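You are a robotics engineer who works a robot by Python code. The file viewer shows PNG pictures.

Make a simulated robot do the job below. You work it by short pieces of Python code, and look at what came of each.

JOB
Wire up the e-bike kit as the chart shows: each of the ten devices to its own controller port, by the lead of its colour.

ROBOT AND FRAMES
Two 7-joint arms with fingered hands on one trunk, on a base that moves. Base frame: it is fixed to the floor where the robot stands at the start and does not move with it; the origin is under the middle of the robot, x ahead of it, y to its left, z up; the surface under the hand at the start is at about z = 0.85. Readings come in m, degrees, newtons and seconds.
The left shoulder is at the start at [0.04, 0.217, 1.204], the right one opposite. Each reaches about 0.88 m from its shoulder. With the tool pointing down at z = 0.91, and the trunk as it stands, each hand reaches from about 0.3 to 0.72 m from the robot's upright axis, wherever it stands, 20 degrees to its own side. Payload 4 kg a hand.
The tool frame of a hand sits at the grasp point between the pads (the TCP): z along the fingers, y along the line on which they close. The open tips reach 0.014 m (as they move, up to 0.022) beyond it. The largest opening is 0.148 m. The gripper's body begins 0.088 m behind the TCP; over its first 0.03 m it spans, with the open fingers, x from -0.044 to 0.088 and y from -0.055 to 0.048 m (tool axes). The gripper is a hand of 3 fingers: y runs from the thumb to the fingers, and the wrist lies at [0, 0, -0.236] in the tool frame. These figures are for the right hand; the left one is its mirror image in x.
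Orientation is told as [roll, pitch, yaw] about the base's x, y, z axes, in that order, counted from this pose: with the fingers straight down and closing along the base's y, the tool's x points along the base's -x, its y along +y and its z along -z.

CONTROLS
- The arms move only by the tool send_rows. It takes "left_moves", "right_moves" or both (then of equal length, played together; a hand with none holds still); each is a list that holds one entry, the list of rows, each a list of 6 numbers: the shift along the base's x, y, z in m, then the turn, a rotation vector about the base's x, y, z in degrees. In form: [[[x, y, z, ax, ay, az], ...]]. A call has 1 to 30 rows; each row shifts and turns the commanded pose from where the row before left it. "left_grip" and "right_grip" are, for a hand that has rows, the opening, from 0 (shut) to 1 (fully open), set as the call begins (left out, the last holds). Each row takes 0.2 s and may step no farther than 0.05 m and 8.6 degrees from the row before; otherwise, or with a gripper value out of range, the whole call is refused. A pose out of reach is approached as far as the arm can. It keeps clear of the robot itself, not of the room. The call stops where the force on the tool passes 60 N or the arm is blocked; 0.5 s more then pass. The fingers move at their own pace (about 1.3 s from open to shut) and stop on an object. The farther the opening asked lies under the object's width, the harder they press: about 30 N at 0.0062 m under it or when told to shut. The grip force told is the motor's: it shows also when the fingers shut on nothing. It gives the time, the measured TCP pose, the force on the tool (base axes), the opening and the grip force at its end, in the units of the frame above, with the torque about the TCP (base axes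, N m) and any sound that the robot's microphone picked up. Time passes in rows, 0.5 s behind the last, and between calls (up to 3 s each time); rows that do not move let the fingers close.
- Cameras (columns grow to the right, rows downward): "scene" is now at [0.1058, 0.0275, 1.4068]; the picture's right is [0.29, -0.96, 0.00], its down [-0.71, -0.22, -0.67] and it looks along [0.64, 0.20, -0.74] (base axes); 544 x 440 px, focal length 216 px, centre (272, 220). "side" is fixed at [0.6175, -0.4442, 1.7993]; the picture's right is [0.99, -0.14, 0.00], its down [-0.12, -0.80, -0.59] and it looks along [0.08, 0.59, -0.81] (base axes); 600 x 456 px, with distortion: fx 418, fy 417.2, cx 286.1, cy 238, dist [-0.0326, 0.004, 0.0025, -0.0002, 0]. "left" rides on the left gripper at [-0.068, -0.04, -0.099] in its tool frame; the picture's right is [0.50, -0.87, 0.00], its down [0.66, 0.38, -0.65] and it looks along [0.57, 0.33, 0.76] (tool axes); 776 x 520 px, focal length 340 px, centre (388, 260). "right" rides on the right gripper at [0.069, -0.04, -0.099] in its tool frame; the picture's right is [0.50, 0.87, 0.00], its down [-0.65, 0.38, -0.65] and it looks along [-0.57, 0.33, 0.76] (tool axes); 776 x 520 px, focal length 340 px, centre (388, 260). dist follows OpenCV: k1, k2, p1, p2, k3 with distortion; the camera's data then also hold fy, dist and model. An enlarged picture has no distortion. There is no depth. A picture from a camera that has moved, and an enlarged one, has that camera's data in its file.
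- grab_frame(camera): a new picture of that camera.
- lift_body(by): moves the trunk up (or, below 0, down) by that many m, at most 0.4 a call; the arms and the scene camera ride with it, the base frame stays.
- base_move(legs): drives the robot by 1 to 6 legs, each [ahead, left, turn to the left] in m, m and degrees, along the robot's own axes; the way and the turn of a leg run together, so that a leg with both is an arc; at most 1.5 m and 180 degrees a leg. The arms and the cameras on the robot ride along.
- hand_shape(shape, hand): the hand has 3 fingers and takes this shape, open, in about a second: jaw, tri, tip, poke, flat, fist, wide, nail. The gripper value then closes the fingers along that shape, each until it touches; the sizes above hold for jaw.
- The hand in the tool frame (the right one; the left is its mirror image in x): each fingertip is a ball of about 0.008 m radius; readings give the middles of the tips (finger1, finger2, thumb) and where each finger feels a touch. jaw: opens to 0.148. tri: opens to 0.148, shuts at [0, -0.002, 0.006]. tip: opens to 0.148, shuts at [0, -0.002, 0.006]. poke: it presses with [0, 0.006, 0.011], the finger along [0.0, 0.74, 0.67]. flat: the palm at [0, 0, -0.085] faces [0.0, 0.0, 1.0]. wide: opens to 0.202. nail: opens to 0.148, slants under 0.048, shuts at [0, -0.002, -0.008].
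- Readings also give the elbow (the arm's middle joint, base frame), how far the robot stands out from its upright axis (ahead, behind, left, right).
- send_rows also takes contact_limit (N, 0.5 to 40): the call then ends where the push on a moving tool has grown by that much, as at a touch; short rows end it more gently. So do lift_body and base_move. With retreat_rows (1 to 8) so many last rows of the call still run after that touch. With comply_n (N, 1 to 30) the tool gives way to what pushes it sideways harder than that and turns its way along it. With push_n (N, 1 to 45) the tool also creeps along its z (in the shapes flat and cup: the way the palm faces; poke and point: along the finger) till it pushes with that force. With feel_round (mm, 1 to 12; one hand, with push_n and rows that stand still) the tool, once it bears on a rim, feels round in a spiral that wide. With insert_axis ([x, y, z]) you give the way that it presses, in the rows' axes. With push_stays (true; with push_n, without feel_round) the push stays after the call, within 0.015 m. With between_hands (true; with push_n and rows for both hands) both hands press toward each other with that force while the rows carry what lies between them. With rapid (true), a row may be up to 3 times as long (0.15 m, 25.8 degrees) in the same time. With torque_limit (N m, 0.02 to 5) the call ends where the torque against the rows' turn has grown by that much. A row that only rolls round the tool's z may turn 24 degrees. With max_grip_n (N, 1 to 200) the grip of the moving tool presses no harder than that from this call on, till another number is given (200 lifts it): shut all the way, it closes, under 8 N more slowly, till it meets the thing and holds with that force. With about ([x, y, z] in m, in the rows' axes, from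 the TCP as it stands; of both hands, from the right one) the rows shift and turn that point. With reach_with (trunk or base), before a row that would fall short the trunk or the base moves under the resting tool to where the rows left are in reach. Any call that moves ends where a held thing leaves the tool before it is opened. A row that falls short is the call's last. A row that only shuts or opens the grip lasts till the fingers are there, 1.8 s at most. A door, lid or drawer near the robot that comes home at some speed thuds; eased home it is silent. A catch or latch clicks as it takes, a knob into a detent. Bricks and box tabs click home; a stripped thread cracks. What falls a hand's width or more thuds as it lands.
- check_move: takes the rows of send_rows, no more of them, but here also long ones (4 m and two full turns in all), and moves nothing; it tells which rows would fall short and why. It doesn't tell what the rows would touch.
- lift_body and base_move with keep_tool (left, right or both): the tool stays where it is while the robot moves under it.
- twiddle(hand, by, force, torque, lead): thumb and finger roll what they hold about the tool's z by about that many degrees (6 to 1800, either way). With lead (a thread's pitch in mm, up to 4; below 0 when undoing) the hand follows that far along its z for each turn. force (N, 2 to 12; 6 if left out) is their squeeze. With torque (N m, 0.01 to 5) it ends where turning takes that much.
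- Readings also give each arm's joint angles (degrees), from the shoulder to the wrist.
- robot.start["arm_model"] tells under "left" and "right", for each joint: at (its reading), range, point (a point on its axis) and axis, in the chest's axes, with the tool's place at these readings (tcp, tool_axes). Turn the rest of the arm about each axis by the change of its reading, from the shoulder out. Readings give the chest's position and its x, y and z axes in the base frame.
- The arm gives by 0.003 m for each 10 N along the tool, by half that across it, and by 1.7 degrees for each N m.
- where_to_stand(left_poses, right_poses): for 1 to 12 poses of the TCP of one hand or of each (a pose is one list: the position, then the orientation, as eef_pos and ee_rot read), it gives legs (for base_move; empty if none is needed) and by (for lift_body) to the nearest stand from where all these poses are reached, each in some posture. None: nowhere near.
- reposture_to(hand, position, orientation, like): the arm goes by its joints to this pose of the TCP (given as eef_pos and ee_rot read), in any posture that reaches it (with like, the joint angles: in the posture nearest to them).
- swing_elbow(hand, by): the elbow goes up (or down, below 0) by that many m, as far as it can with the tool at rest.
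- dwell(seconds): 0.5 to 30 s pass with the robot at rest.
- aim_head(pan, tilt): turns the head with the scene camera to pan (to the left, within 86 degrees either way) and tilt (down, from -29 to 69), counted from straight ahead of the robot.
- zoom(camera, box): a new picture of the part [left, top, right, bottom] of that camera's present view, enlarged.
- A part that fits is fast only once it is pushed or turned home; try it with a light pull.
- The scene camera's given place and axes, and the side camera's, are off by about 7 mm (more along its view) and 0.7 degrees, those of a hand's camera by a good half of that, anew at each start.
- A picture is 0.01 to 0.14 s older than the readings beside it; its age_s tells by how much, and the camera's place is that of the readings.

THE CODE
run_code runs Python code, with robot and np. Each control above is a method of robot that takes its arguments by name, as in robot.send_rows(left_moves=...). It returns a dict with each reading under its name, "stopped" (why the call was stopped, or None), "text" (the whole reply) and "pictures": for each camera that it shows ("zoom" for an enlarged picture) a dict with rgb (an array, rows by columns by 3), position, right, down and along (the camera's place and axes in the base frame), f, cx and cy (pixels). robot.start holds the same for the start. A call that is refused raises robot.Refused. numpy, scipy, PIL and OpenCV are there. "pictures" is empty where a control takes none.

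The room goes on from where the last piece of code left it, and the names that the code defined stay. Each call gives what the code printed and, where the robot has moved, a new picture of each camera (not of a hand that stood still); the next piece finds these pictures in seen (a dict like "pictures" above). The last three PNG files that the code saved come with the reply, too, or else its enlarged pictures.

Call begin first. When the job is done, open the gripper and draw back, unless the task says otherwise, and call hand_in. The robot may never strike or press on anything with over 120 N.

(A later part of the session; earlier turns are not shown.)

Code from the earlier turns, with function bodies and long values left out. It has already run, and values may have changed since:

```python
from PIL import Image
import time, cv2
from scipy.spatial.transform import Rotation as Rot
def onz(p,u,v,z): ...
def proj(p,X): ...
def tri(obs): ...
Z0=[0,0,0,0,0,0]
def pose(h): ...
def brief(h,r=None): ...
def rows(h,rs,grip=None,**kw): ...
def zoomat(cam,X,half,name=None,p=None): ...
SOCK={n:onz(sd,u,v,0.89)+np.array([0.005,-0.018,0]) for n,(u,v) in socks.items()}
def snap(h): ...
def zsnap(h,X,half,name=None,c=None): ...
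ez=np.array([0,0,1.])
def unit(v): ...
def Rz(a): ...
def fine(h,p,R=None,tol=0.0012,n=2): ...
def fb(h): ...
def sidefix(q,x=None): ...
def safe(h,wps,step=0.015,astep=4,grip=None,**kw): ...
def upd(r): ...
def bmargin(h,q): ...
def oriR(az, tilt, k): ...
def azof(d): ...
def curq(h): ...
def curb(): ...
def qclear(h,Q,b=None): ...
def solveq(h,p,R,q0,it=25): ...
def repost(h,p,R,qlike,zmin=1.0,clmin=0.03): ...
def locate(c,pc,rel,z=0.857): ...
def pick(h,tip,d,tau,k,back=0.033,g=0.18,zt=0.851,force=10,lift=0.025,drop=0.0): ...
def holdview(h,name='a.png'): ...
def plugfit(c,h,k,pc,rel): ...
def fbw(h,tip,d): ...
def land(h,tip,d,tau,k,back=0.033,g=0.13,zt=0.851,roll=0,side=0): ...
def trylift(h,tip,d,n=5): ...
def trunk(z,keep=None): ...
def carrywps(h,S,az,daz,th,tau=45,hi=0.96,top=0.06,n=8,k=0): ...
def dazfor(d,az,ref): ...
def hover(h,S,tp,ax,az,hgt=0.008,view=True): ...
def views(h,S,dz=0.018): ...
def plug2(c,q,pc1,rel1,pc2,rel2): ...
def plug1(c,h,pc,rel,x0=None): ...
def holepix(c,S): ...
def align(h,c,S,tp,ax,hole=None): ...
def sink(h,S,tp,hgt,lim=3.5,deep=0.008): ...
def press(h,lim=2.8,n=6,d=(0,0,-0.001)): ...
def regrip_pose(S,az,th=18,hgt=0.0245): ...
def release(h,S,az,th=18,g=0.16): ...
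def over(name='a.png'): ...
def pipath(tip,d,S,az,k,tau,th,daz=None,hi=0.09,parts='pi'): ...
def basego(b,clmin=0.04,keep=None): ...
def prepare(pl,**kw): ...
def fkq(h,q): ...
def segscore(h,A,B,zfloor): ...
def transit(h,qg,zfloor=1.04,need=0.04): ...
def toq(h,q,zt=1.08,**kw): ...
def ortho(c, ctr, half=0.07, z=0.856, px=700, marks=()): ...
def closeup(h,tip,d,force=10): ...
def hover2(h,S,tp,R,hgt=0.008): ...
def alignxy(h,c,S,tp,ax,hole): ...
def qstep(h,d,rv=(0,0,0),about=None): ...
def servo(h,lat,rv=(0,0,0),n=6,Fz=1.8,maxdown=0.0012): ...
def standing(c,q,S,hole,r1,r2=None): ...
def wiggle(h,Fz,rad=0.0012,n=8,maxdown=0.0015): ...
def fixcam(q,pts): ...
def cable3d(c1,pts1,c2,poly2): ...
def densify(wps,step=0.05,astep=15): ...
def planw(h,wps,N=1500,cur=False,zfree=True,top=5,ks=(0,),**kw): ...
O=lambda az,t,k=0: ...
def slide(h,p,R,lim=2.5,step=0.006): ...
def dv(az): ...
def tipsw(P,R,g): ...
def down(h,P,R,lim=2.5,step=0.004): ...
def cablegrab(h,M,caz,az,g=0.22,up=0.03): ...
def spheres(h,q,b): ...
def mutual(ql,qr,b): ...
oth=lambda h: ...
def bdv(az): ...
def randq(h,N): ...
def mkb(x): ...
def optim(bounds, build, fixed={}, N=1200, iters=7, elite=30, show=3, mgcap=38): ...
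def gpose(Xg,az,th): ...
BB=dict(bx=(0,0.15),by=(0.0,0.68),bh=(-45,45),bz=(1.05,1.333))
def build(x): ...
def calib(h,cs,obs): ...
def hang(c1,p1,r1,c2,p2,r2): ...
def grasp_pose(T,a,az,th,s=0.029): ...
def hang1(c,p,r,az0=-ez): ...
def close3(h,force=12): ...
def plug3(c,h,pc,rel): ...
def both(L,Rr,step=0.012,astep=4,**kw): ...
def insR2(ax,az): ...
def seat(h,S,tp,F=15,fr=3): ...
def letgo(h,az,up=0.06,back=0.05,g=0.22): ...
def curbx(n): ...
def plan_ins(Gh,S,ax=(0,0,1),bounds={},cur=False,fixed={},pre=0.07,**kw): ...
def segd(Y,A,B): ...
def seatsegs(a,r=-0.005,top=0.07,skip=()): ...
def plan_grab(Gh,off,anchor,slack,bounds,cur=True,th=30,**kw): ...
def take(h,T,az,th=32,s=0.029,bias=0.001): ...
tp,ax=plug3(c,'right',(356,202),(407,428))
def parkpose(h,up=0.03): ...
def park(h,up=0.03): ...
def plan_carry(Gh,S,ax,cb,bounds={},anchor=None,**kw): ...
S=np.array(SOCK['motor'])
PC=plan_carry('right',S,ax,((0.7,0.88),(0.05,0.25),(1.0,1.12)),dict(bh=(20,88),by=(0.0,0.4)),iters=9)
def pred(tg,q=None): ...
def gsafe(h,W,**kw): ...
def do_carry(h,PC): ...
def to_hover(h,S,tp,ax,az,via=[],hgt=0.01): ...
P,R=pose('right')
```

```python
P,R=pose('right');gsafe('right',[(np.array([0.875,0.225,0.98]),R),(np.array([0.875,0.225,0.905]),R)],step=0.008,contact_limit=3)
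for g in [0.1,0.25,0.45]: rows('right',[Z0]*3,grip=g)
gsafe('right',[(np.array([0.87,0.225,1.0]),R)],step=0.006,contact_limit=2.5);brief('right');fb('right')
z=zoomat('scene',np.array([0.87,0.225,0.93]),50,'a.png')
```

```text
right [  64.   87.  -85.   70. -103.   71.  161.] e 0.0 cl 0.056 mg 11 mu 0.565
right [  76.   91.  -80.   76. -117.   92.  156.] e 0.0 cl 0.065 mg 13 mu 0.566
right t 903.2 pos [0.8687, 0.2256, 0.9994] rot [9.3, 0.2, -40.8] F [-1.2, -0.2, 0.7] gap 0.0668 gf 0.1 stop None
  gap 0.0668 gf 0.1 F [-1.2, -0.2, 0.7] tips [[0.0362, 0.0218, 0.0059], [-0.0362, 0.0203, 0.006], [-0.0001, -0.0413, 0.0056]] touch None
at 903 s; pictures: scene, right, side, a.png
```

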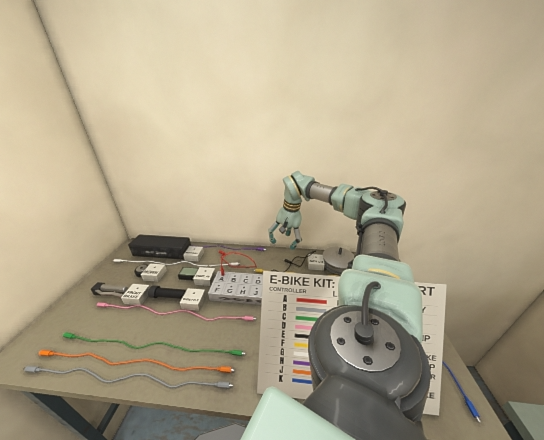

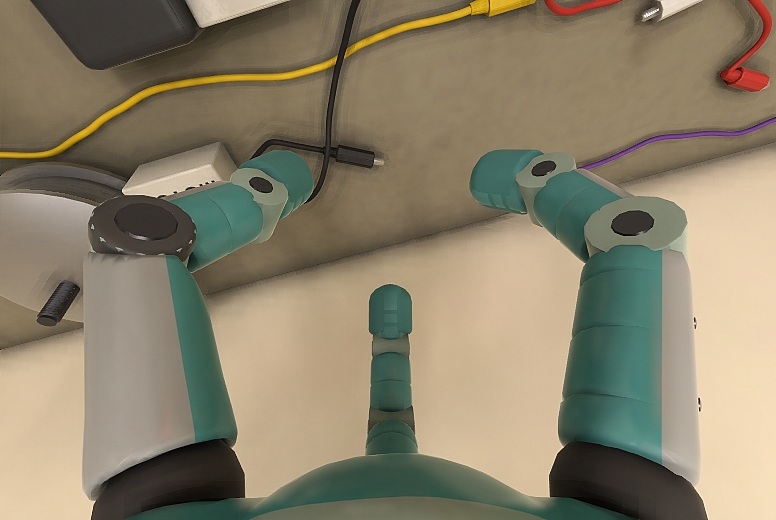

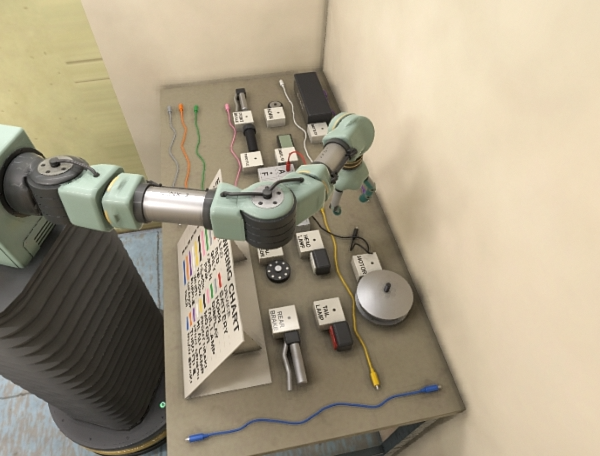

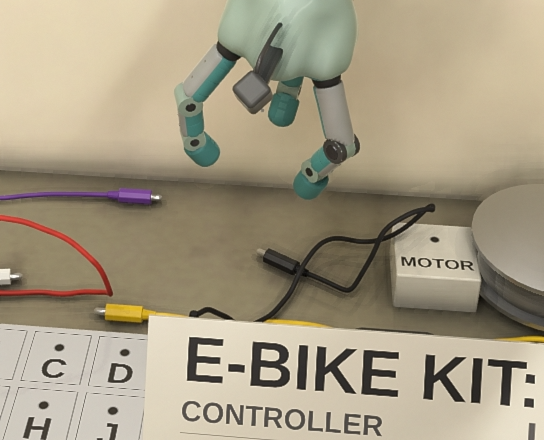

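```python
P,R=pose('right');gsafe('right',[(np.array([0.86,0.19,0.99]),O(229,22))],step=0.01,grip=0.7)
X0=np.array([0.905,0.16,0.87]);c=zsnap('right',X0,200,'a.png');q=sidefix(zoomat('side',X0,40,'b.png'));print(proj(c,SOCK['motor']),proj(q,SOCK['motor']))
```

```text
right [  95.  105. -101.   91. -114.   73.  166.] e 0.0 cl 0.045 mg 6 mu 0.567
[227.8296 385.5713] [397.1659 320.1323]
at 905 s; pictures: scene, right, side, a.png, b.png
```

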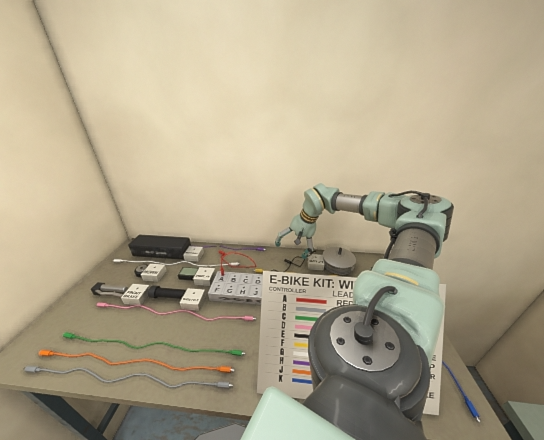

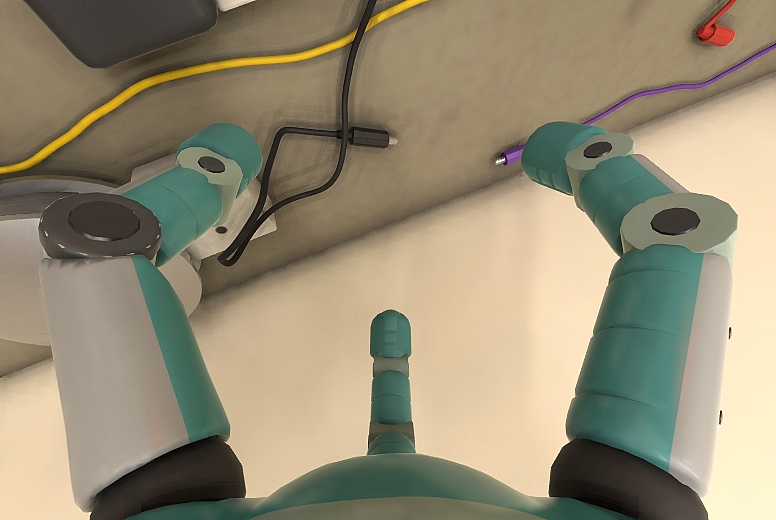

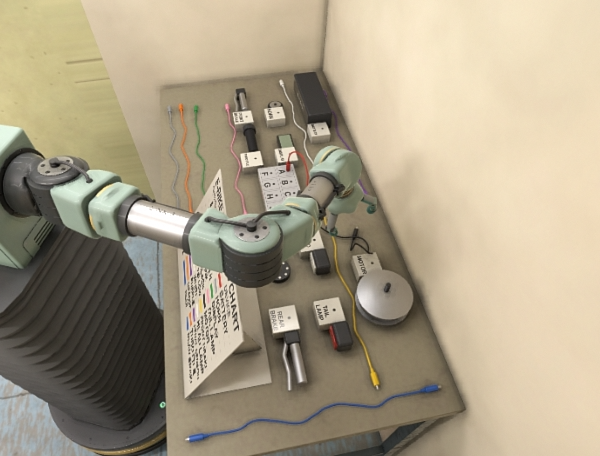

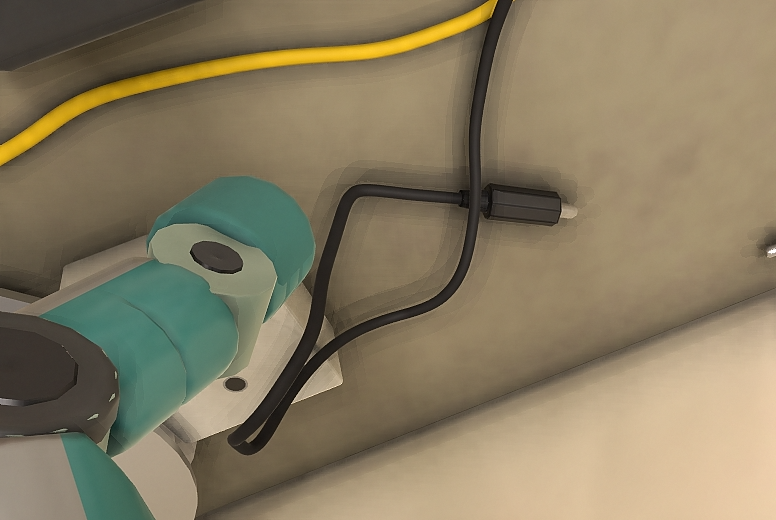

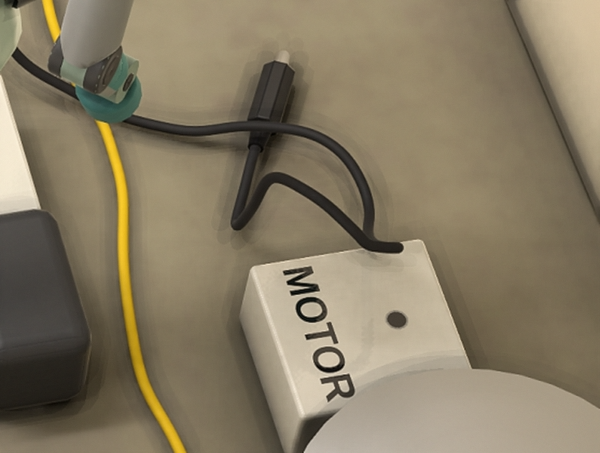

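```python
off=SOCK['motor']-onz(c,235,384,0.8855);print(off);cc=dict(c,position=c['position']+off)
Xp=cable3d(cc,[(325,280),(305,350),(270,405)],q,[(237,226),(270,180),(310,192),(360,235),(400,247)])
Xa=cable3d(cc,[(290,400),(330,350),(390,318),(450,290),(473,220),(478,110)],q,[(100,110),(150,126),(200,130),(260,126),(310,132),(345,155),(367,195),(368,235),(400,247)])
Xall=np.vstack([tri([(cc,460,198),(q,255,148)])[0],tri([(cc,355,192),(q,237,226)])[0],Xp,tri([(cc,240,445),(q,400,247)])[0],Xa]);print(np.c_[Xall-off,np.r_[0,np.cumsum(np.linalg.norm(np.diff(Xall,axis=0),axis=1))]])
```

```text
[-0.0005 -0.0023  0.0001]
(325, 280) [0.8811 0.1406 0.9007] [0.0002, 0.0002]
(305, 350) [0.8865 0.1299 0.9209] [0.0, 0.0]
(270, 405) [0.8943 0.1149 0.9289] [0.0, 0.0]
(290, 400) [0.9116 0.1139 0.9116] [0.0, 0.0]
(330, 350) [0.8704 0.1415 0.943 ] [0.0001, 0.0001]
(390, 318) [0.8857 0.1554 0.9209] [0.0001, 0.0001]
(450, 290) [0.9251 0.1741 0.8705] [0.0, 0.0]
(473, 220) [0.8992 0.1902 0.8709] [0.0, 0.0]
(478, 110) [0.8697 0.2031 0.8584] [0.0, 0.0]
[[0.8977 0.1913 0.8591 0.    ]
 [0.8828 0.1581 0.8591 0.0363]
 [0.8816 0.1429 0.9006 0.0805]
 [0.887  0.1322 0.9208 0.104 ]
 [0.8948 0.1172 0.9288 0.1226]
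 [0.9154 0.0992 0.9222 0.1508]
 [0.9121 0.1162 0.9115 0.1712]
 [0.8709 0.1439 0.9429 0.2299]
 [0.8862 0.1577 0.9208 0.2601]
 [0.9256 0.1764 0.8704 0.3268]
 [0.8997 0.1925 0.8708 0.3573]
 [0.8702 0.2054 0.8583 0.3918]]
at 905 s; pictures: none, as the robot has not moved
```

```python
Xa=cable3d(cc,[(290,400),(330,350),(390,318),(430,303)],q,[(330,143),(345,155),(367,195),(368,235),(400,247)])-off
M=(Xa[1]+Xa[2])/2;caz=azof(Xa[1]-Xa[3]);print(M,caz)
for az in [caz+30,caz-30,caz+90,caz-90,caz+150,caz-150]:
    for t in [0,15]:
        R=O(az,t);qq,e=solveq('right',M+[0,0,0.005],R,curq('right'));print(round(az%360),t,qq.round(0),round(e,4),qclear('right',qq[None])[0].round(3),bmargin('right',qq[None]).round(0),tipsw(M+[0,0,0.005],R,0.2).round(3).tolist())
```

```text
(290, 400) [0.9116 0.1139 0.9116] [0.0, 0.0]
(330, 350) [0.9192 0.1272 0.8869] [0.0001, 0.0001]
(390, 318) [0.9274 0.1492 0.8715] [0.0001, 0.0001]
(430, 303) [0.9261 0.1654 0.8726] [0.0001, 0.0001]
[0.9238 0.1405 0.8791] -100.2568178436227
290 0 [ 61.  77. -86.  34. -97.  85.  68.] 0.0 [0.024] [22.] [[0.939, 0.158, 0.878], [0.901, 0.145, 0.878], [0.932, 0.119, 0.878]]
290 15 [ 57.  74. -92.  15. -71.  91.  45.] 0.0072 [0.015] [3.] [[0.938, 0.159, 0.881], [0.901, 0.146, 0.881], [0.931, 0.121, 0.872]]
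230 0 [ 61.  77. -87.  34. -97.  85. 128.] 0.0 [0.024] [22.] [[0.946, 0.136, 0.878], [0.916, 0.162, 0.878], [0.909, 0.123, 0.878]]
230 15 [ 54.  90. -89.  57. -77.  56. 141.] 0.0 [0.055] [31.] [[0.947, 0.137, 0.881], [0.917, 0.163, 0.881], [0.911, 0.125, 0.872]]
350 0 [ 61.  78. -87.  34. -96.  84.   8.] 0.0 [0.024] [22.] [[0.916, 0.162, 0.878], [0.909, 0.123, 0.878], [0.946, 0.136, 0.878]]
350 15 [  65.   66. -111.    6.  -74.  103.  -19.] 0.0424 [0.011] [-6.] [[0.915, 0.162, 0.881], [0.908, 0.123, 0.881], [0.944, 0.137, 0.872]]
170 0 [  63.   62. -104.    3.  -80.   95.  164.] 0.0339 [0.005] [-9.] [[0.932, 0.119, 0.878], [0.939, 0.158, 0.878], [0.901, 0.145, 0.878]]
170 15 [ 169.  119. -146.   67. -163.  107.  171.] 0.1039 [-0.049] [1.] [[0.933, 0.119, 0.881], [0.94, 0.158, 0.881], [0.904, 0.144, 0.872]]
50 0 [ 169.  146. -110.   97. -163.  128.  171.] 0.6615 [-0.08] [1.] [[0.901, 0.145, 0.878], [0.932, 0.119, 0.878], [0.939, 0.158, 0.878]]
50 15 [  72.   72. -104.   30. -100.   96.  -55.] 0.0333 [0.006] [18.] [[0.901, 0.144, 0.881], [0.931, 0.118, 0.881], [0.937, 0.156, 0.872]]
110 0 [ 169.  115. -146.   43. -163.  123.  171.] 0.3109 [-0.039] [1.] [[0.909, 0.123, 0.878], [0.946, 0.136, 0.878], [0.916, 0.162, 0.878]]
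110 15 [ 169.  122. -146.   65. -163.  123.  171.] 0.3885 [-0.057] [1.] [[0.909, 0.122, 0.881], [0.947, 0.135, 0.881], [0.917, 0.16, 0.872]]
at 905 s; pictures: none, as the robot has not moved
```

```python
h='right';M=np.array([0.909,0.110,0.920]);R=O(235,15);Pc=M-R[:,2]*0.002
gsafe(h,[(Pc+[0,0,0.05],R)],step=0.01,grip=0.28);down(h,Pc,R)
def closec(h,force=10):
    for g_ in [0.16,0.1,0.05,0]: rows(h,[Z0]*2,grip=g_,max_grip_n=force)
    rows(h,[Z0]*3,grip=0);fb(h)
closec(h);holdview(h,'b.png')
gsafe(h,[(Pc+[-0.02,0.02,0.08],R),(np.array([0.83,0.2,1.13]),O(260,20))],step=0.008,contact_limit=2.5);brief(h);fb(h);upd(robot.dwell(seconds=1))
z=zoomat('scene',np.array([0.83,0.2,1.03]),60,'a.png')
```

```text
right [ 70. 101. -89.  67. -93.  72. 135.] e 0.0 cl 0.072 mg 20 mu 0.567
  gap 0.0081 gf 9.5 F [-0.2, 0.0, -0.7] tips [[0.0044, 0.0022, 0.0017], [-0.0065, 0.0053, 0.0033], [-0.0004, -0.0074, 0.0037]] touch None
right [  54.  106.  -49.   84. -100.   95.  122.] e 0.0 cl 0.074 mg 30 mu 0.564
right t 926.8 pos [0.8306, 0.2009, 1.1271] rot [19.9, 0.1, -9.9] F [0.8, -0.2, 0.0] gap 0.0081 gf 10.0 stop None
  gap 0.0081 gf 10.0 F [0.8, -0.2, 0.0] tips [[0.0044, 0.0022, 0.0017], [-0.0065, 0.0053, 0.0033], [-0.0004, -0.0074, 0.0037]] touch None
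at 928 s; pictures: scene, right, side, b.png, a.png
```

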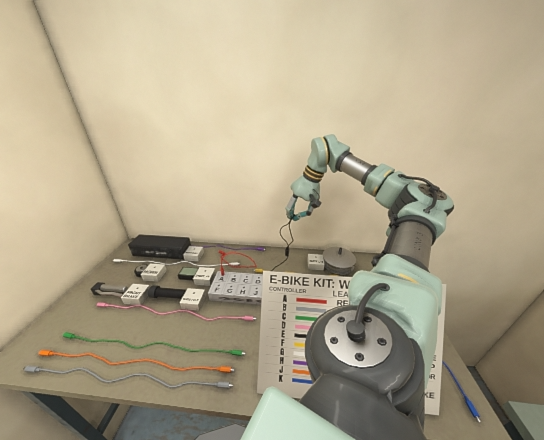

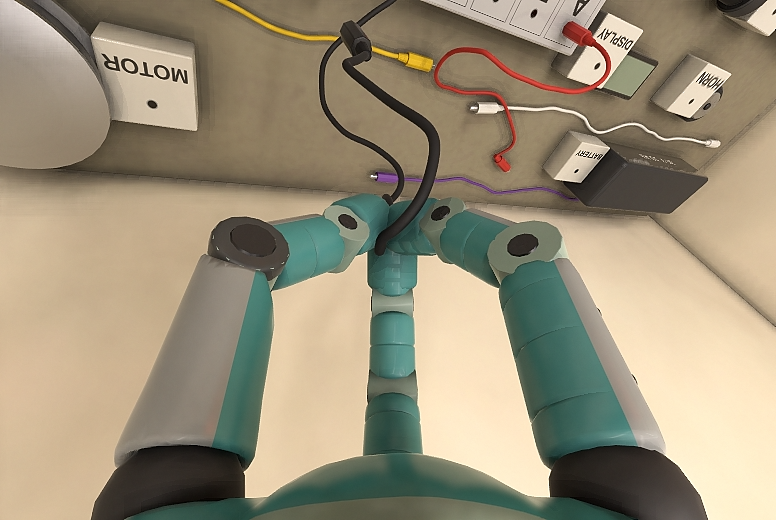

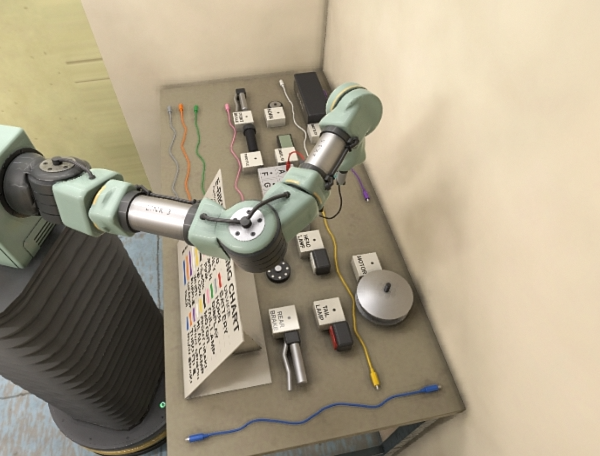

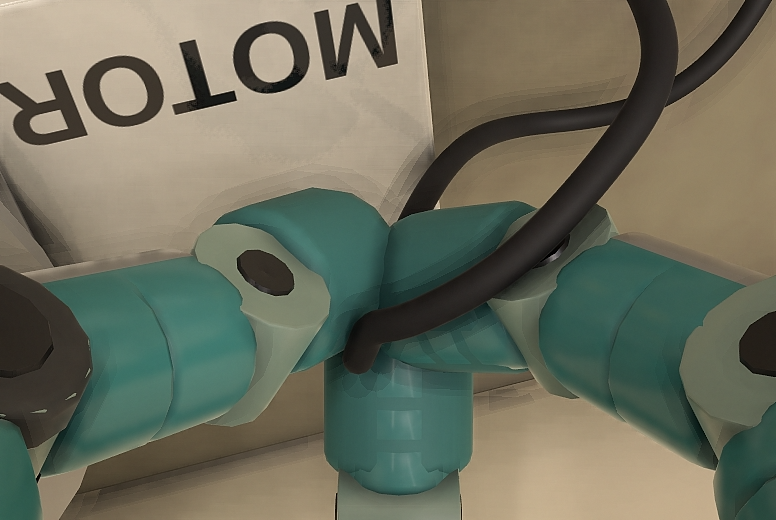

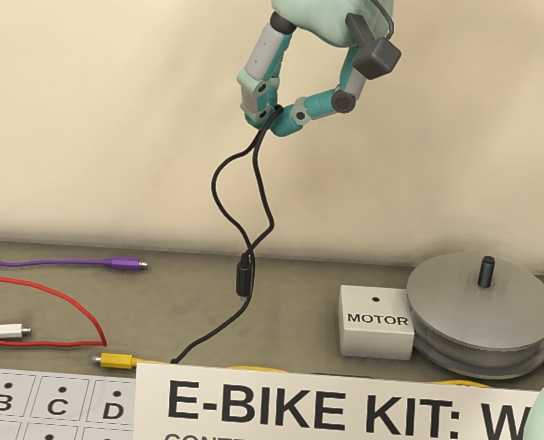

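```python
c=snap('right');P,R=pose('right');B,e=tri([(c,366,58),(z,245,257)]);print(B-P,e)
T,a=hang1(c,(349,28),(366,57));print(T-P)
offh=B-P+[0,0,-0.019]
SE=np.array(SOCK['E'])+[0,0,0.04]
bd=dict(gx=(0.6,0.88),gy=(0.3,0.6),gz=(0.95,1.06),haz=(200,340),ht=(30,90),gaz=(40,200),bh=(-25,45),by=(0.15,0.6),bz=(1.15,1.333),bx=(0,0.06))
PGs=[plan_grab('left',offh,SE,0.29,bd,cur=False,th=38,iters=9) for i in range(3)]
```

```text
[-0.0248  0.0175 -0.1175] [0.0032, 0.0032]
1view [0.8034 0.2162 0.9604] [-0.0214  0.0171 -0.9996]
[-0.0271  0.0154 -0.1668]
score 34.7 mg 37 cl 0.057 mu 0.040 err 0.0000 b [ 0.074  0.35  16.76   1.306] {'bx': 0.0, 'by': 0.35, 'bh': 16.76, 'bz': 1.31, 'gx': 0.6, 'gy': 0.39, 'gz': 0.99, 'haz': 312.36, 'ht': 68.7, 'gaz': 127.02}
   left [ 58.  25. -69. 107.  83. -76.  25.] [ 60.  15. -71.  95.  81. -76.  25.]
   right [ 79.  33. -85.  51. -67. 117.  42.] [ 79.  33. -85.  51. -67. 117.  42.]
score 34.8 mg 36 cl 0.065 mu 0.040 err 0.0000 b [ 0.057  0.286 22.305  1.281] {'bx': 0.02, 'by': 0.29, 'bh': 22.3, 'bz': 1.28, 'gx': 0.6, 'gy': 0.39, 'gz': 1.02, 'haz': 315.67, 'ht': 66.82, 'gaz': 131.88}
   left [ 67.  25. -71. 104.  92. -77.  25.] [ 69.  14. -72.  93.  90. -77.  24.]
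   right [ 86.  32. -86.  48. -68. 119.  46.] [ 86.  32. -86.  48. -68. 119.  46.]
score 34.8 mg 36 cl 0.059 mu 0.040 err 0.0000 b [ 0.057  0.299 23.865  1.324] {'bx': 0.02, 'by': 0.3, 'bh': 23.87, 'bz': 1.32, 'gx': 0.6, 'gy': 0.42, 'gz': 1.0, 'haz': 313.81, 'ht': 68.66, 'gaz': 129.56}
   left [ 59.  25. -69.  97.  90. -73.  10.] [ 61.  14. -70.  87.  88. -73.  10.]
   right [ 78.  32. -83.  48. -66. 112.  46.] [ 78.  32. -83.  48. -66. 112.  46.]
at 928 s; pictures: none, as the robot has not moved
```

```python
PG=PGs[2];s0=PG['steps'][0]
gsafe('right',[(np.array([0.76,0.27,1.15]),O(285,35))],step=0.01,contact_limit=2.5)
trunk(1.325,'right');basego(s0['b'],keep='right');print(curq('right'))
gsafe('right',[s0['right']],step=0.01,contact_limit=2.5);upd(robot.aim_head(pan=-15,tilt=35));upd(robot.dwell(seconds=1))
P,R=pose('right');z=zoomat('scene',P+[0,0,-0.08],60,'a.png');c=snap('right')
```

```text
right [ 71. 103. -60.  91. -88.  93. 105.] e 0.0 cl 0.091 mg 43 mu 0.566
trunk [0.0852, 0.1484, 1.3268] None
left cl 0.08 z 1.37
base [ 0.0558  0.2993 24.8     1.3318] None
[ 86.   43.5 -76.2  49.8 -98.8 105.2  72.3]
right [ 74.  33. -76.  48. -72. 113.  47.] e 0.0 cl 0.059 mg 36 mu 0.427
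at 956 s; pictures: scene, right, left, side, a.png
```

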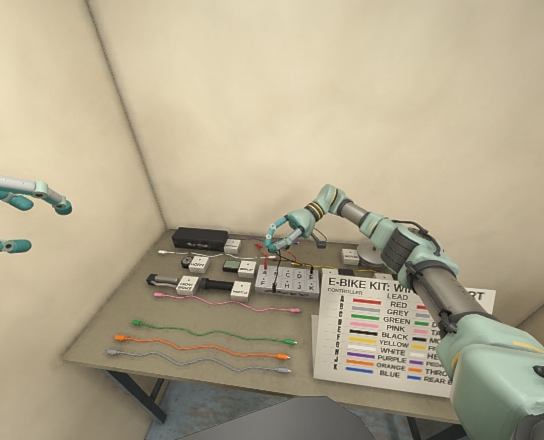

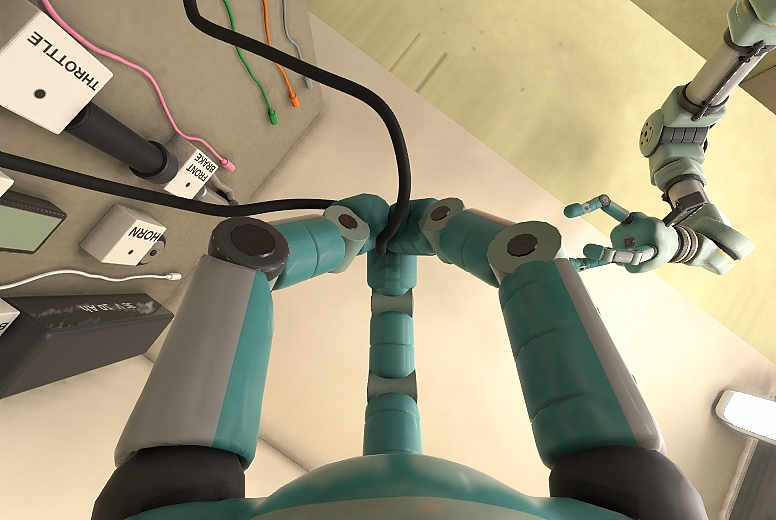

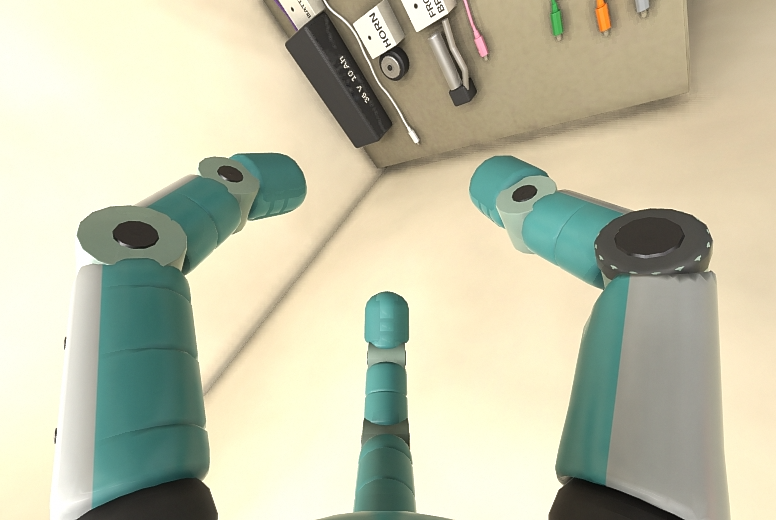

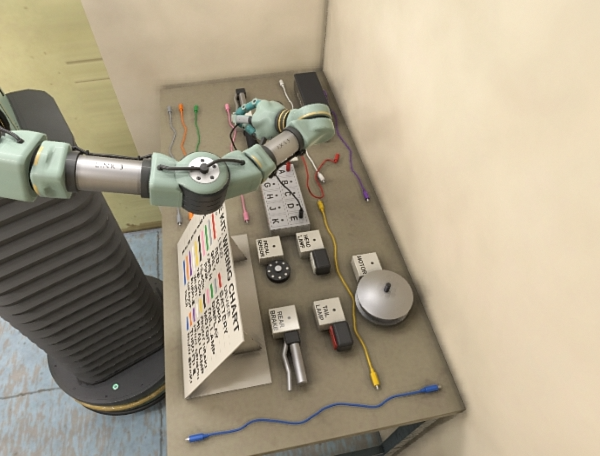

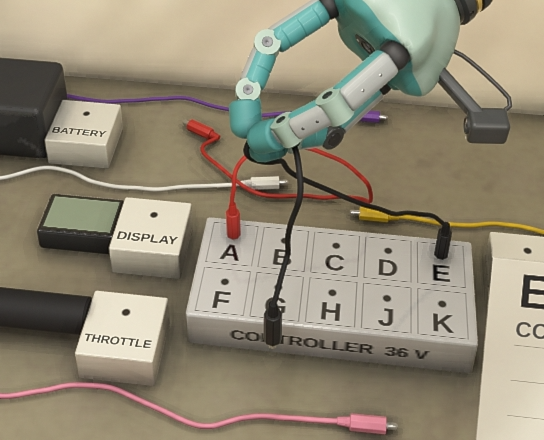

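```python
T0=onz(z,274,347,P[2]-0.165);print(T0,T0-P);az=PG['x']['gaz']
def standoff(h,T0,az,th,d=0.085,lat=0.0):
    Pg,Rg=grasp_pose(T0,-ez,az,th);Pv=Pg+dv(az)*d+dv(az+90)*lat
    gsafe(h,[(Pv+dv(az)*0.04+[0,0,0.08],Rg),(Pv,Rg)],step=0.018,astep=5,grip=0.42);upd(robot.dwell(seconds=1.0))
    return zsnap(h,T0+[0,0,0.025],190,'a.png')
c=standoff('left',T0,az,36,lat=0.0)
```

```text
[0.5898 0.3934 0.9744] [-0.036  -0.0078 -0.165 ]
left [ 65.  24. -79. 100.  88. -68.  16.] e 0.0 cl 0.067 mg 21 mu 0.108
at 964 s; pictures: scene, left, side, a.png
```

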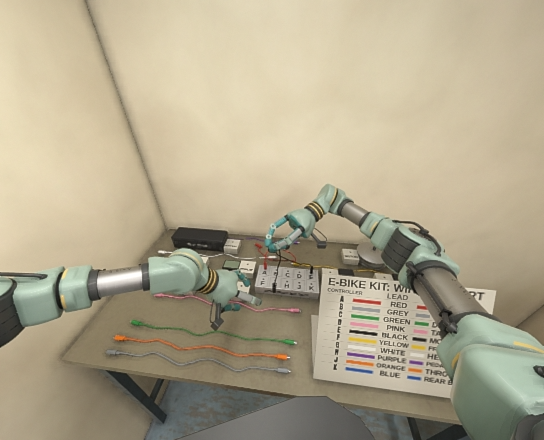

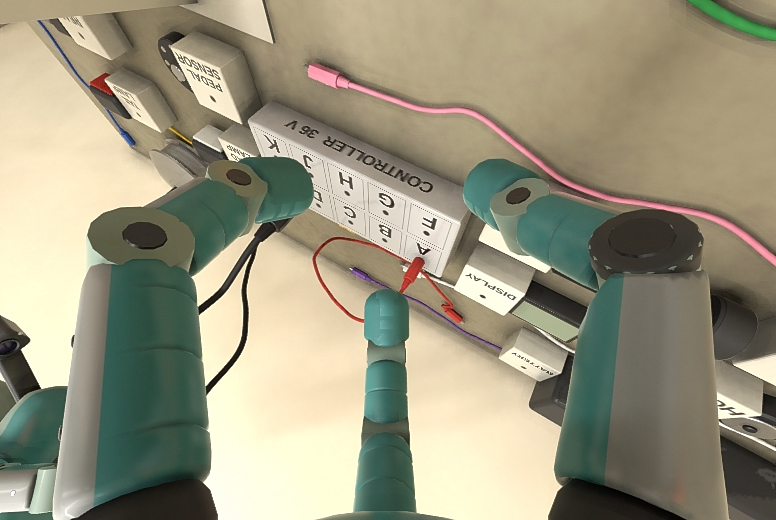

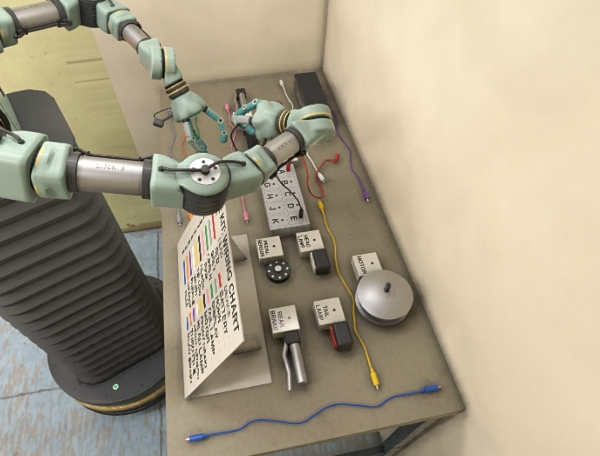

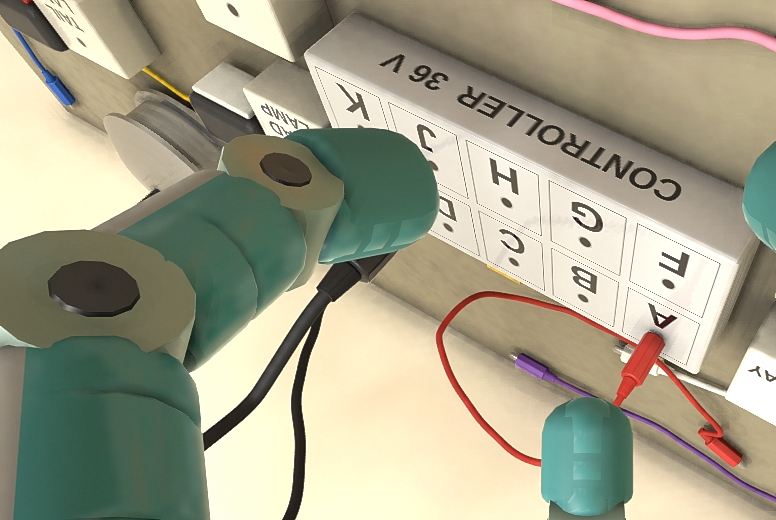

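```python
def standoff(h,T0,az,th,via=True):
    Pg,Rg=grasp_pose(T0,-ez,az,th);Pv=Pg-Rg[:,2]*0.06+dv(az)*0.012
    gsafe(h,([(Pv+dv(az)*0.07+[0,0,0.04],Rg)] if via else [])+[(Pv,Rg)],step=0.018 if via else 0.008,astep=5,grip=0.42);upd(robot.dwell(seconds=1.0))
    return zsnap(h,T0+[0,0,0.025],150,'a.png')
B,e=tri([(c,327,292),(z,276,302)]);print(B,e);T0=B-[0,0,0.048]
c=standoff('left',T0,az,36,via=False)
```

```text
[0.5893 0.3902 1.019 ] [0.0039, 0.0039]
left [ 79.  19. -92.  98.  92. -59.  20.] e 0.0 cl 0.114 mg 42 mu 0.056
at 967 s; pictures: scene, left, side, a.png
```

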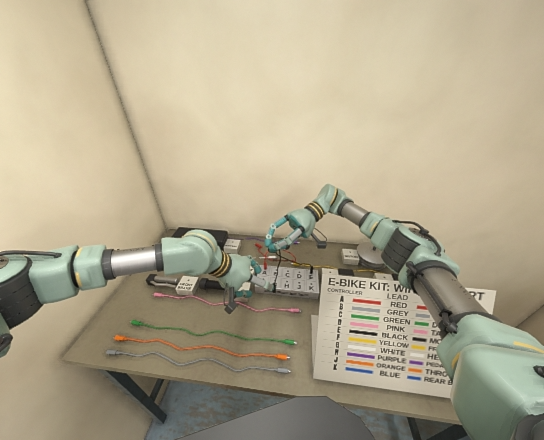

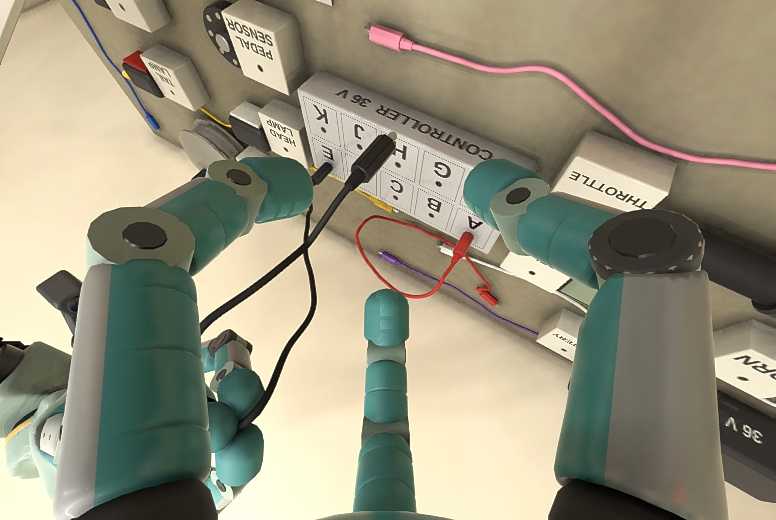

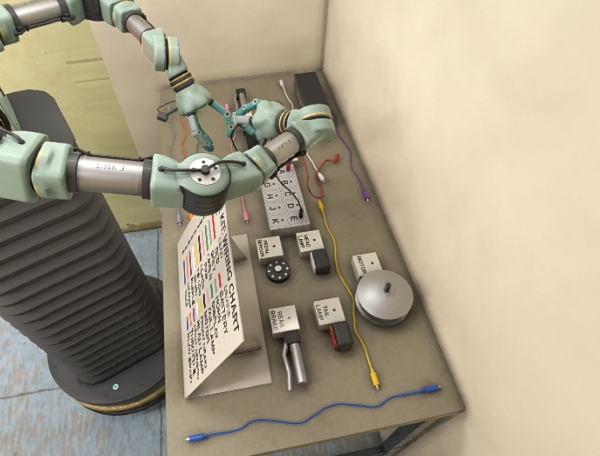

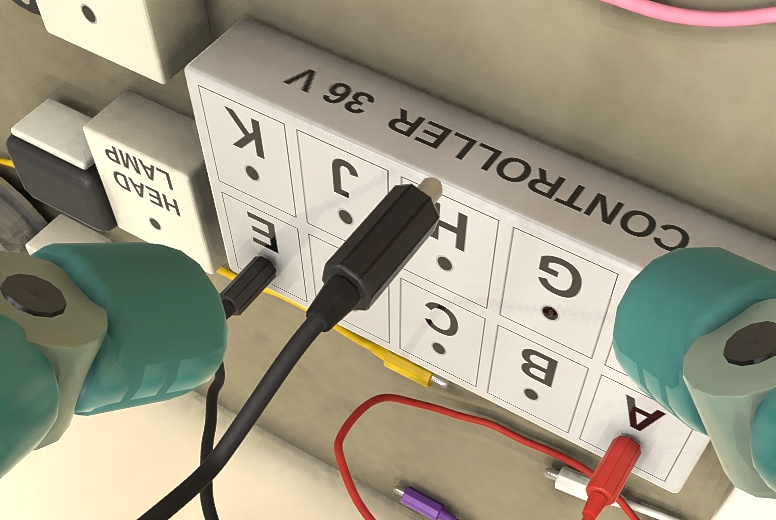

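```python
def take(h,T,az,th=32,s=0.029,bias=0.001,force=14):
    Pg,Rg=grasp_pose(T,-ez,az,th,s);Pg=Pg-dv(az)*bias
    gsafe(h,[(Pg-Rg[:,2]*0.035+dv(az)*0.006,Rg),(Pg,Rg)],step=0.006,astep=3,contact_limit=3);fine(h,Pg,Rg,tol=0.0008);upd(robot.dwell(seconds=1.0))
    c0=holdview(h,None);close3(h,force)
    c1=holdview(h,None);im=c1['rgb'].copy();im[:173,:259]=cv2.resize(c0['rgb'],(259,173),interpolation=cv2.INTER_AREA);Image.fromarray(im).save('a.png');return c1
T,a=hang1(c,(431,188),(317,320));c=take('left',T,az,35)
```

```text
1view [0.5911 0.3857 0.9679] [ 0.0009  0.0018 -1.    ]
left [ 73.  10. -92.  85.  89. -57.  17.] e 0.0 cl 0.096 mg 33 mu 0.026
  gap 0.0165 gf 14.4 F [0.2, 0.2, 0.8] tips [[-0.011, 0.0063, 0.0046], [0.0087, 0.0051, 0.0048], [0.0007, -0.0132, 0.004]] touch [[-0.0057, 0.0035, 0.0028], [0.0045, 0.003, 0.0032], [0.0004, -0.0081, 0.0048]]
at 982 s; pictures: scene, left, side, a.png
```

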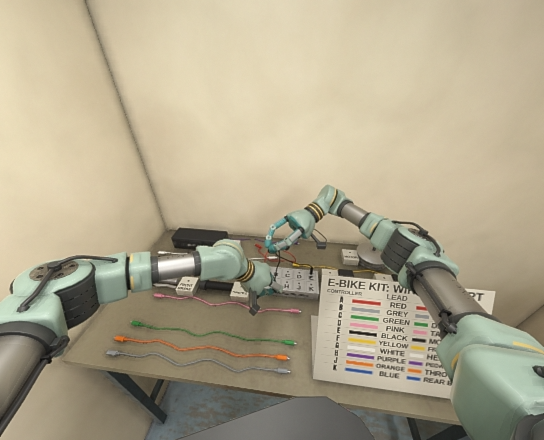

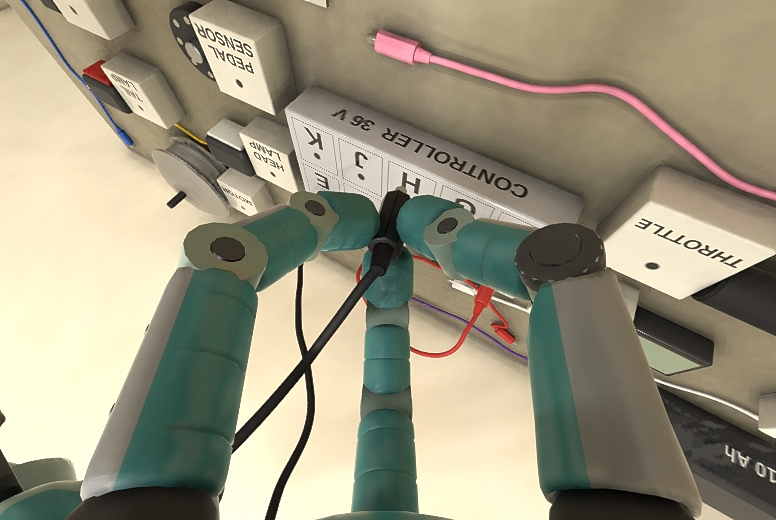

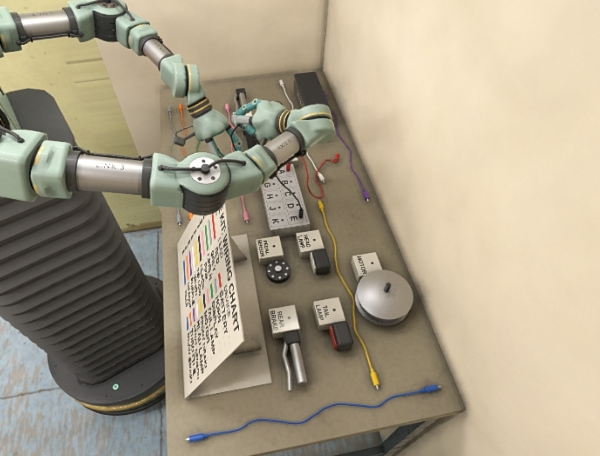

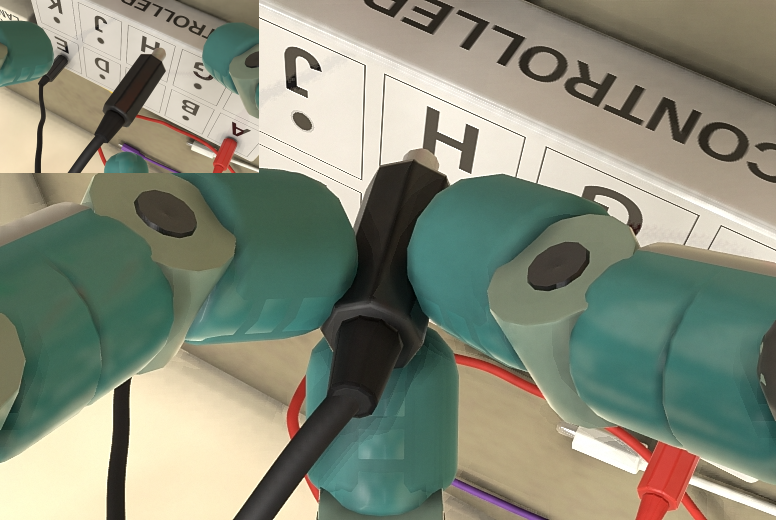

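```python
def payout(Hh,azG,out=0.085,dn=0.075):
    P,R=pose(Hh);u=-dv(azG)
    gsafe(Hh,[(P+u*out*0.5-[0,0,dn*0.7],R),(P+u*out-[0,0,dn],R)],step=0.008,contact_limit=2)
    for g in [0.15,0.4]: rows(Hh,[Z0]*3,grip=g)
    P,R=pose(Hh);gsafe(Hh,[(P+u*0.03+[0,0,0.02],R),(P+u*0.05+[0,0,0.10],R)],step=0.008,contact_limit=2);brief(Hh)
payout('right',az);fb('left');c=holdview('left','a.png');z=zoomat('scene',pose('left')[0]+[0.05,-0.05,0],70,'b.png')
```

```text
right [ 73.  23. -90.   9. -83. 142.   5.] e 0.0253 cl 0.045 mg -3 mu 0.029
Traceback (most recent call last):
  File "code156", line 6, in <module>
    payout('right',az);fb('left');c=holdview('left','a.png');z=zoomat('scene',pose('left')[0]+[0.05,-0.05,0],70,'b.png')
    ~~~~~~^^^^^^^^^^^^
  File "code156", line 3, in payout
    gsafe(Hh,[(P+u*out*0.5-[0,0,dn*0.7],R),(P+u*out-[0,0,dn],R)],step=0.008,contact_limit=2)
    ~~~~~^^^^^^^^^^^^^^^^^^^^^^^^^^^^^^^^^^^^^^^^^^^^^^^^^^^^^^^^^^^^^^^^^^^^^^^^^^^^^^^^^^^
  File "code144", line 12, in gsafe
    return safe(h,W,**kw)
  File "code33", line 23, in safe
    if not t.startswith('every'): raise Exception(t)
                                  ^^^^^^^^^^^^^^^^^^
Exception: right hand would fall short: row 3 (row 3: the arm is stretched; short by 0.045 m and 0.0 degrees; no clear posture reaches the last pose from here; it does with the base 0.1 m ahead and 0.0 to the left; it does with the tool turned by [8.0, -8.0, -28.0] degrees about the base axes; with reach_with the robot looks for a place from which the rows are in reach)
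right fingertips at the last pose, as now bent (base frame): [[0.675, 0.335, 1.066], [0.681, 0.345, 1.068], [0.679, 0.336, 1.056]]
at 982 s; pictures: scene, side
```

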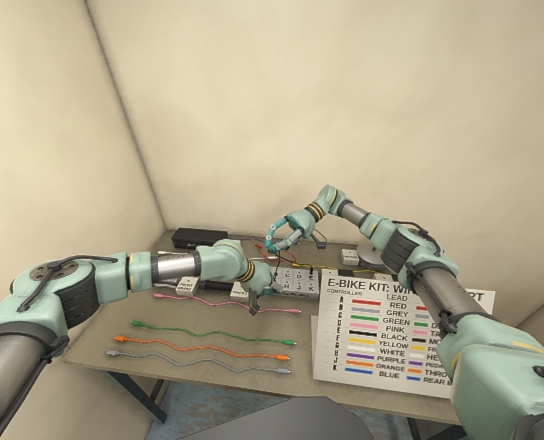

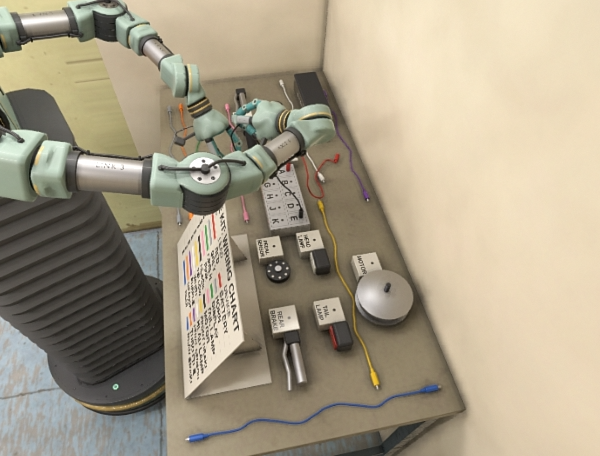

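```python
def handoff(Gh,azG,out=0.08,up=0.075,tilt=22):
    Hh=oth(Gh);P,R=pose(Gh);u=dv(azG)
    gsafe(Gh,[(P+u*out*0.5+[0,0,up*0.6],R),(P+u*out+[0,0,up],O(azG,tilt))],step=0.008,contact_limit=2)
    for g in [0.15,0.4]: rows(Hh,[Z0]*3,grip=g)
    fb(Gh)
handoff('left',az)
P,R=pose('right');gsafe('right',[(P+[0.03,-0.04,0.02],O(305,40)),(P+[0.02,-0.10,0.14],O(290,30))],step=0.01,contact_limit=2)
z=zoomat('scene',pose('left')[0]+[0.08,-0.07,-0.03],70,'b.png')
```

```text
left [ 86.  16. -92.  96. 106. -77.  27.] e 0.0 cl 0.112 mg 36 mu 0.032
  gap 0.0159 gf 14.1 F [0.2, -0.3, 0.2] tips [[-0.011, 0.0063, 0.0046], [0.0087, 0.0051, 0.0048], [0.0007, -0.0132, 0.004]] touch [[-0.0063, 0.0023, 0.0042], [0.0038, 0.0036, 0.0032], [0.0001, -0.0078, 0.0048]]
right [104.  51. -85.  83. -93. 106.  98.] e 0.0 cl 0.078 mg 47 mu 0.078
at 999 s; pictures: scene, right, left, side, b.png
```

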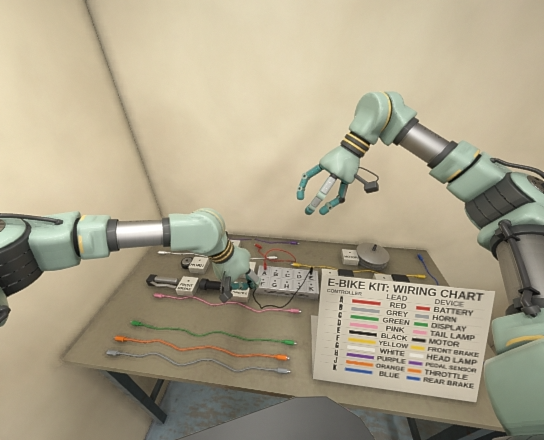

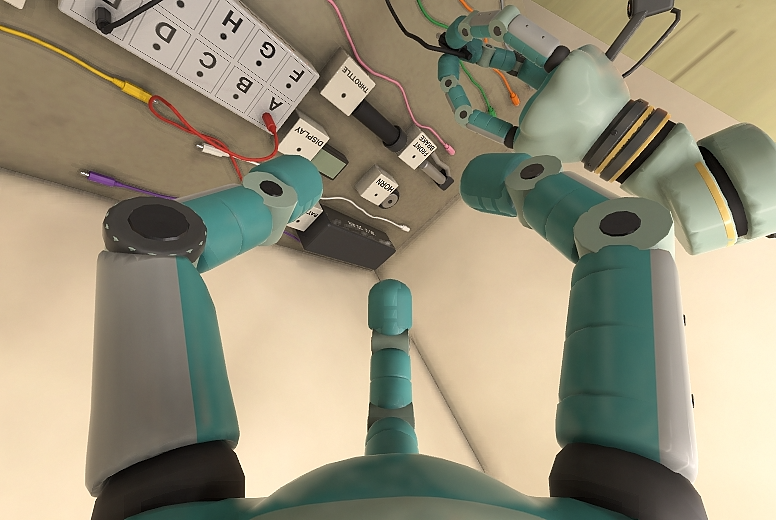

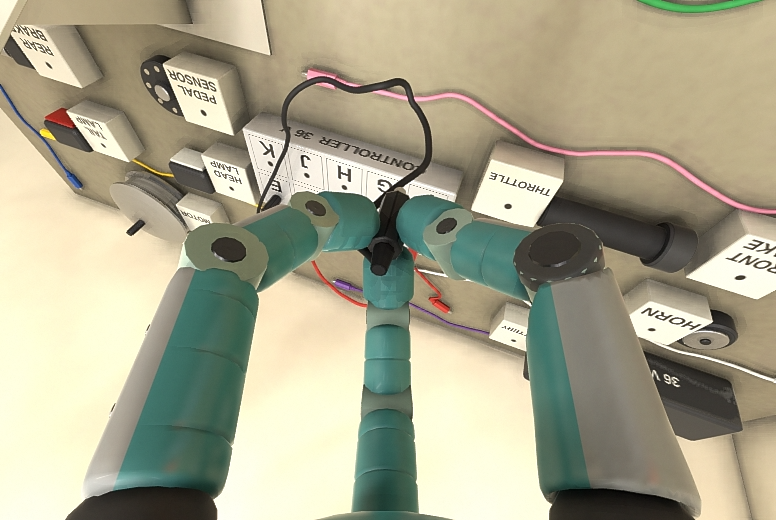

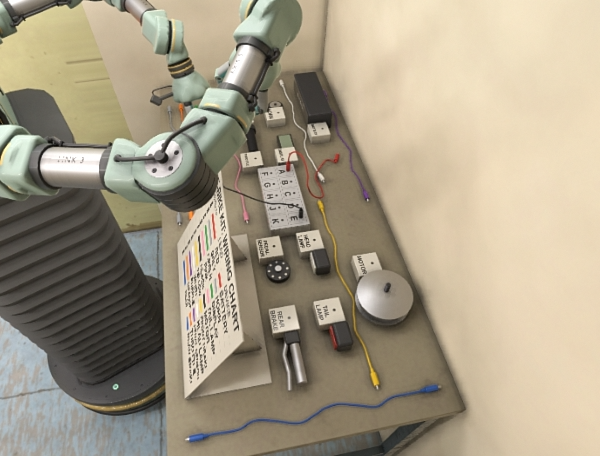

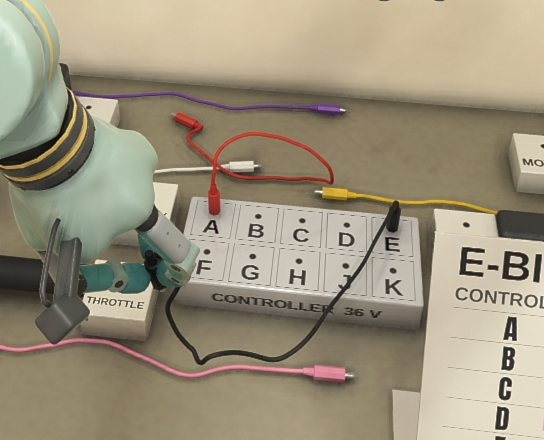

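```python
tp,ax=plug3(c,'left',(420,166),(352,402))
P,R=parkpose('right');gsafe('right',[(P,R)],step=0.02,astep=5)
S=np.array(SOCK['motor']);PC=plan_carry('left',S,ax,((0.7,0.88),(0.2,0.38),(1.05,1.16)),dict(bh=(-88,-20),by=(0.0,0.45)),iters=9)
```

```text
tp [-0.0022 -0.0075  0.0354] ax [-0.021  -0.2357  0.9716] theta 13.7 grip from tip 0.0322 [-0.  -0.7  0.8  0.2]
right [  88.   53.  -38.  116. -143.  138.  161.] e 0.0 cl 0.163 mg 11 mu 0.167
score 21.4 mg 17 cl 0.026 mu 1.000 err 0.0000 b [  0.086   0.051 -43.704   1.333] {'bx': 0.0, 'by': 0.05, 'bh': -43.7, 'bz': 1.33, 'cx': 0.7, 'cy': 0.38, 'cz': 1.12, 'ct': 33.8, 'd1': 28.66, 'd2': 3.72}
   left [ 91.   9. -98.  87.  95. -59.  38.] [ 62.  46. -70.  29.  98. -70.  27.]
az0 129.78121135917985 az 162.1627539216063
at 1002 s; pictures: scene, right, side
```

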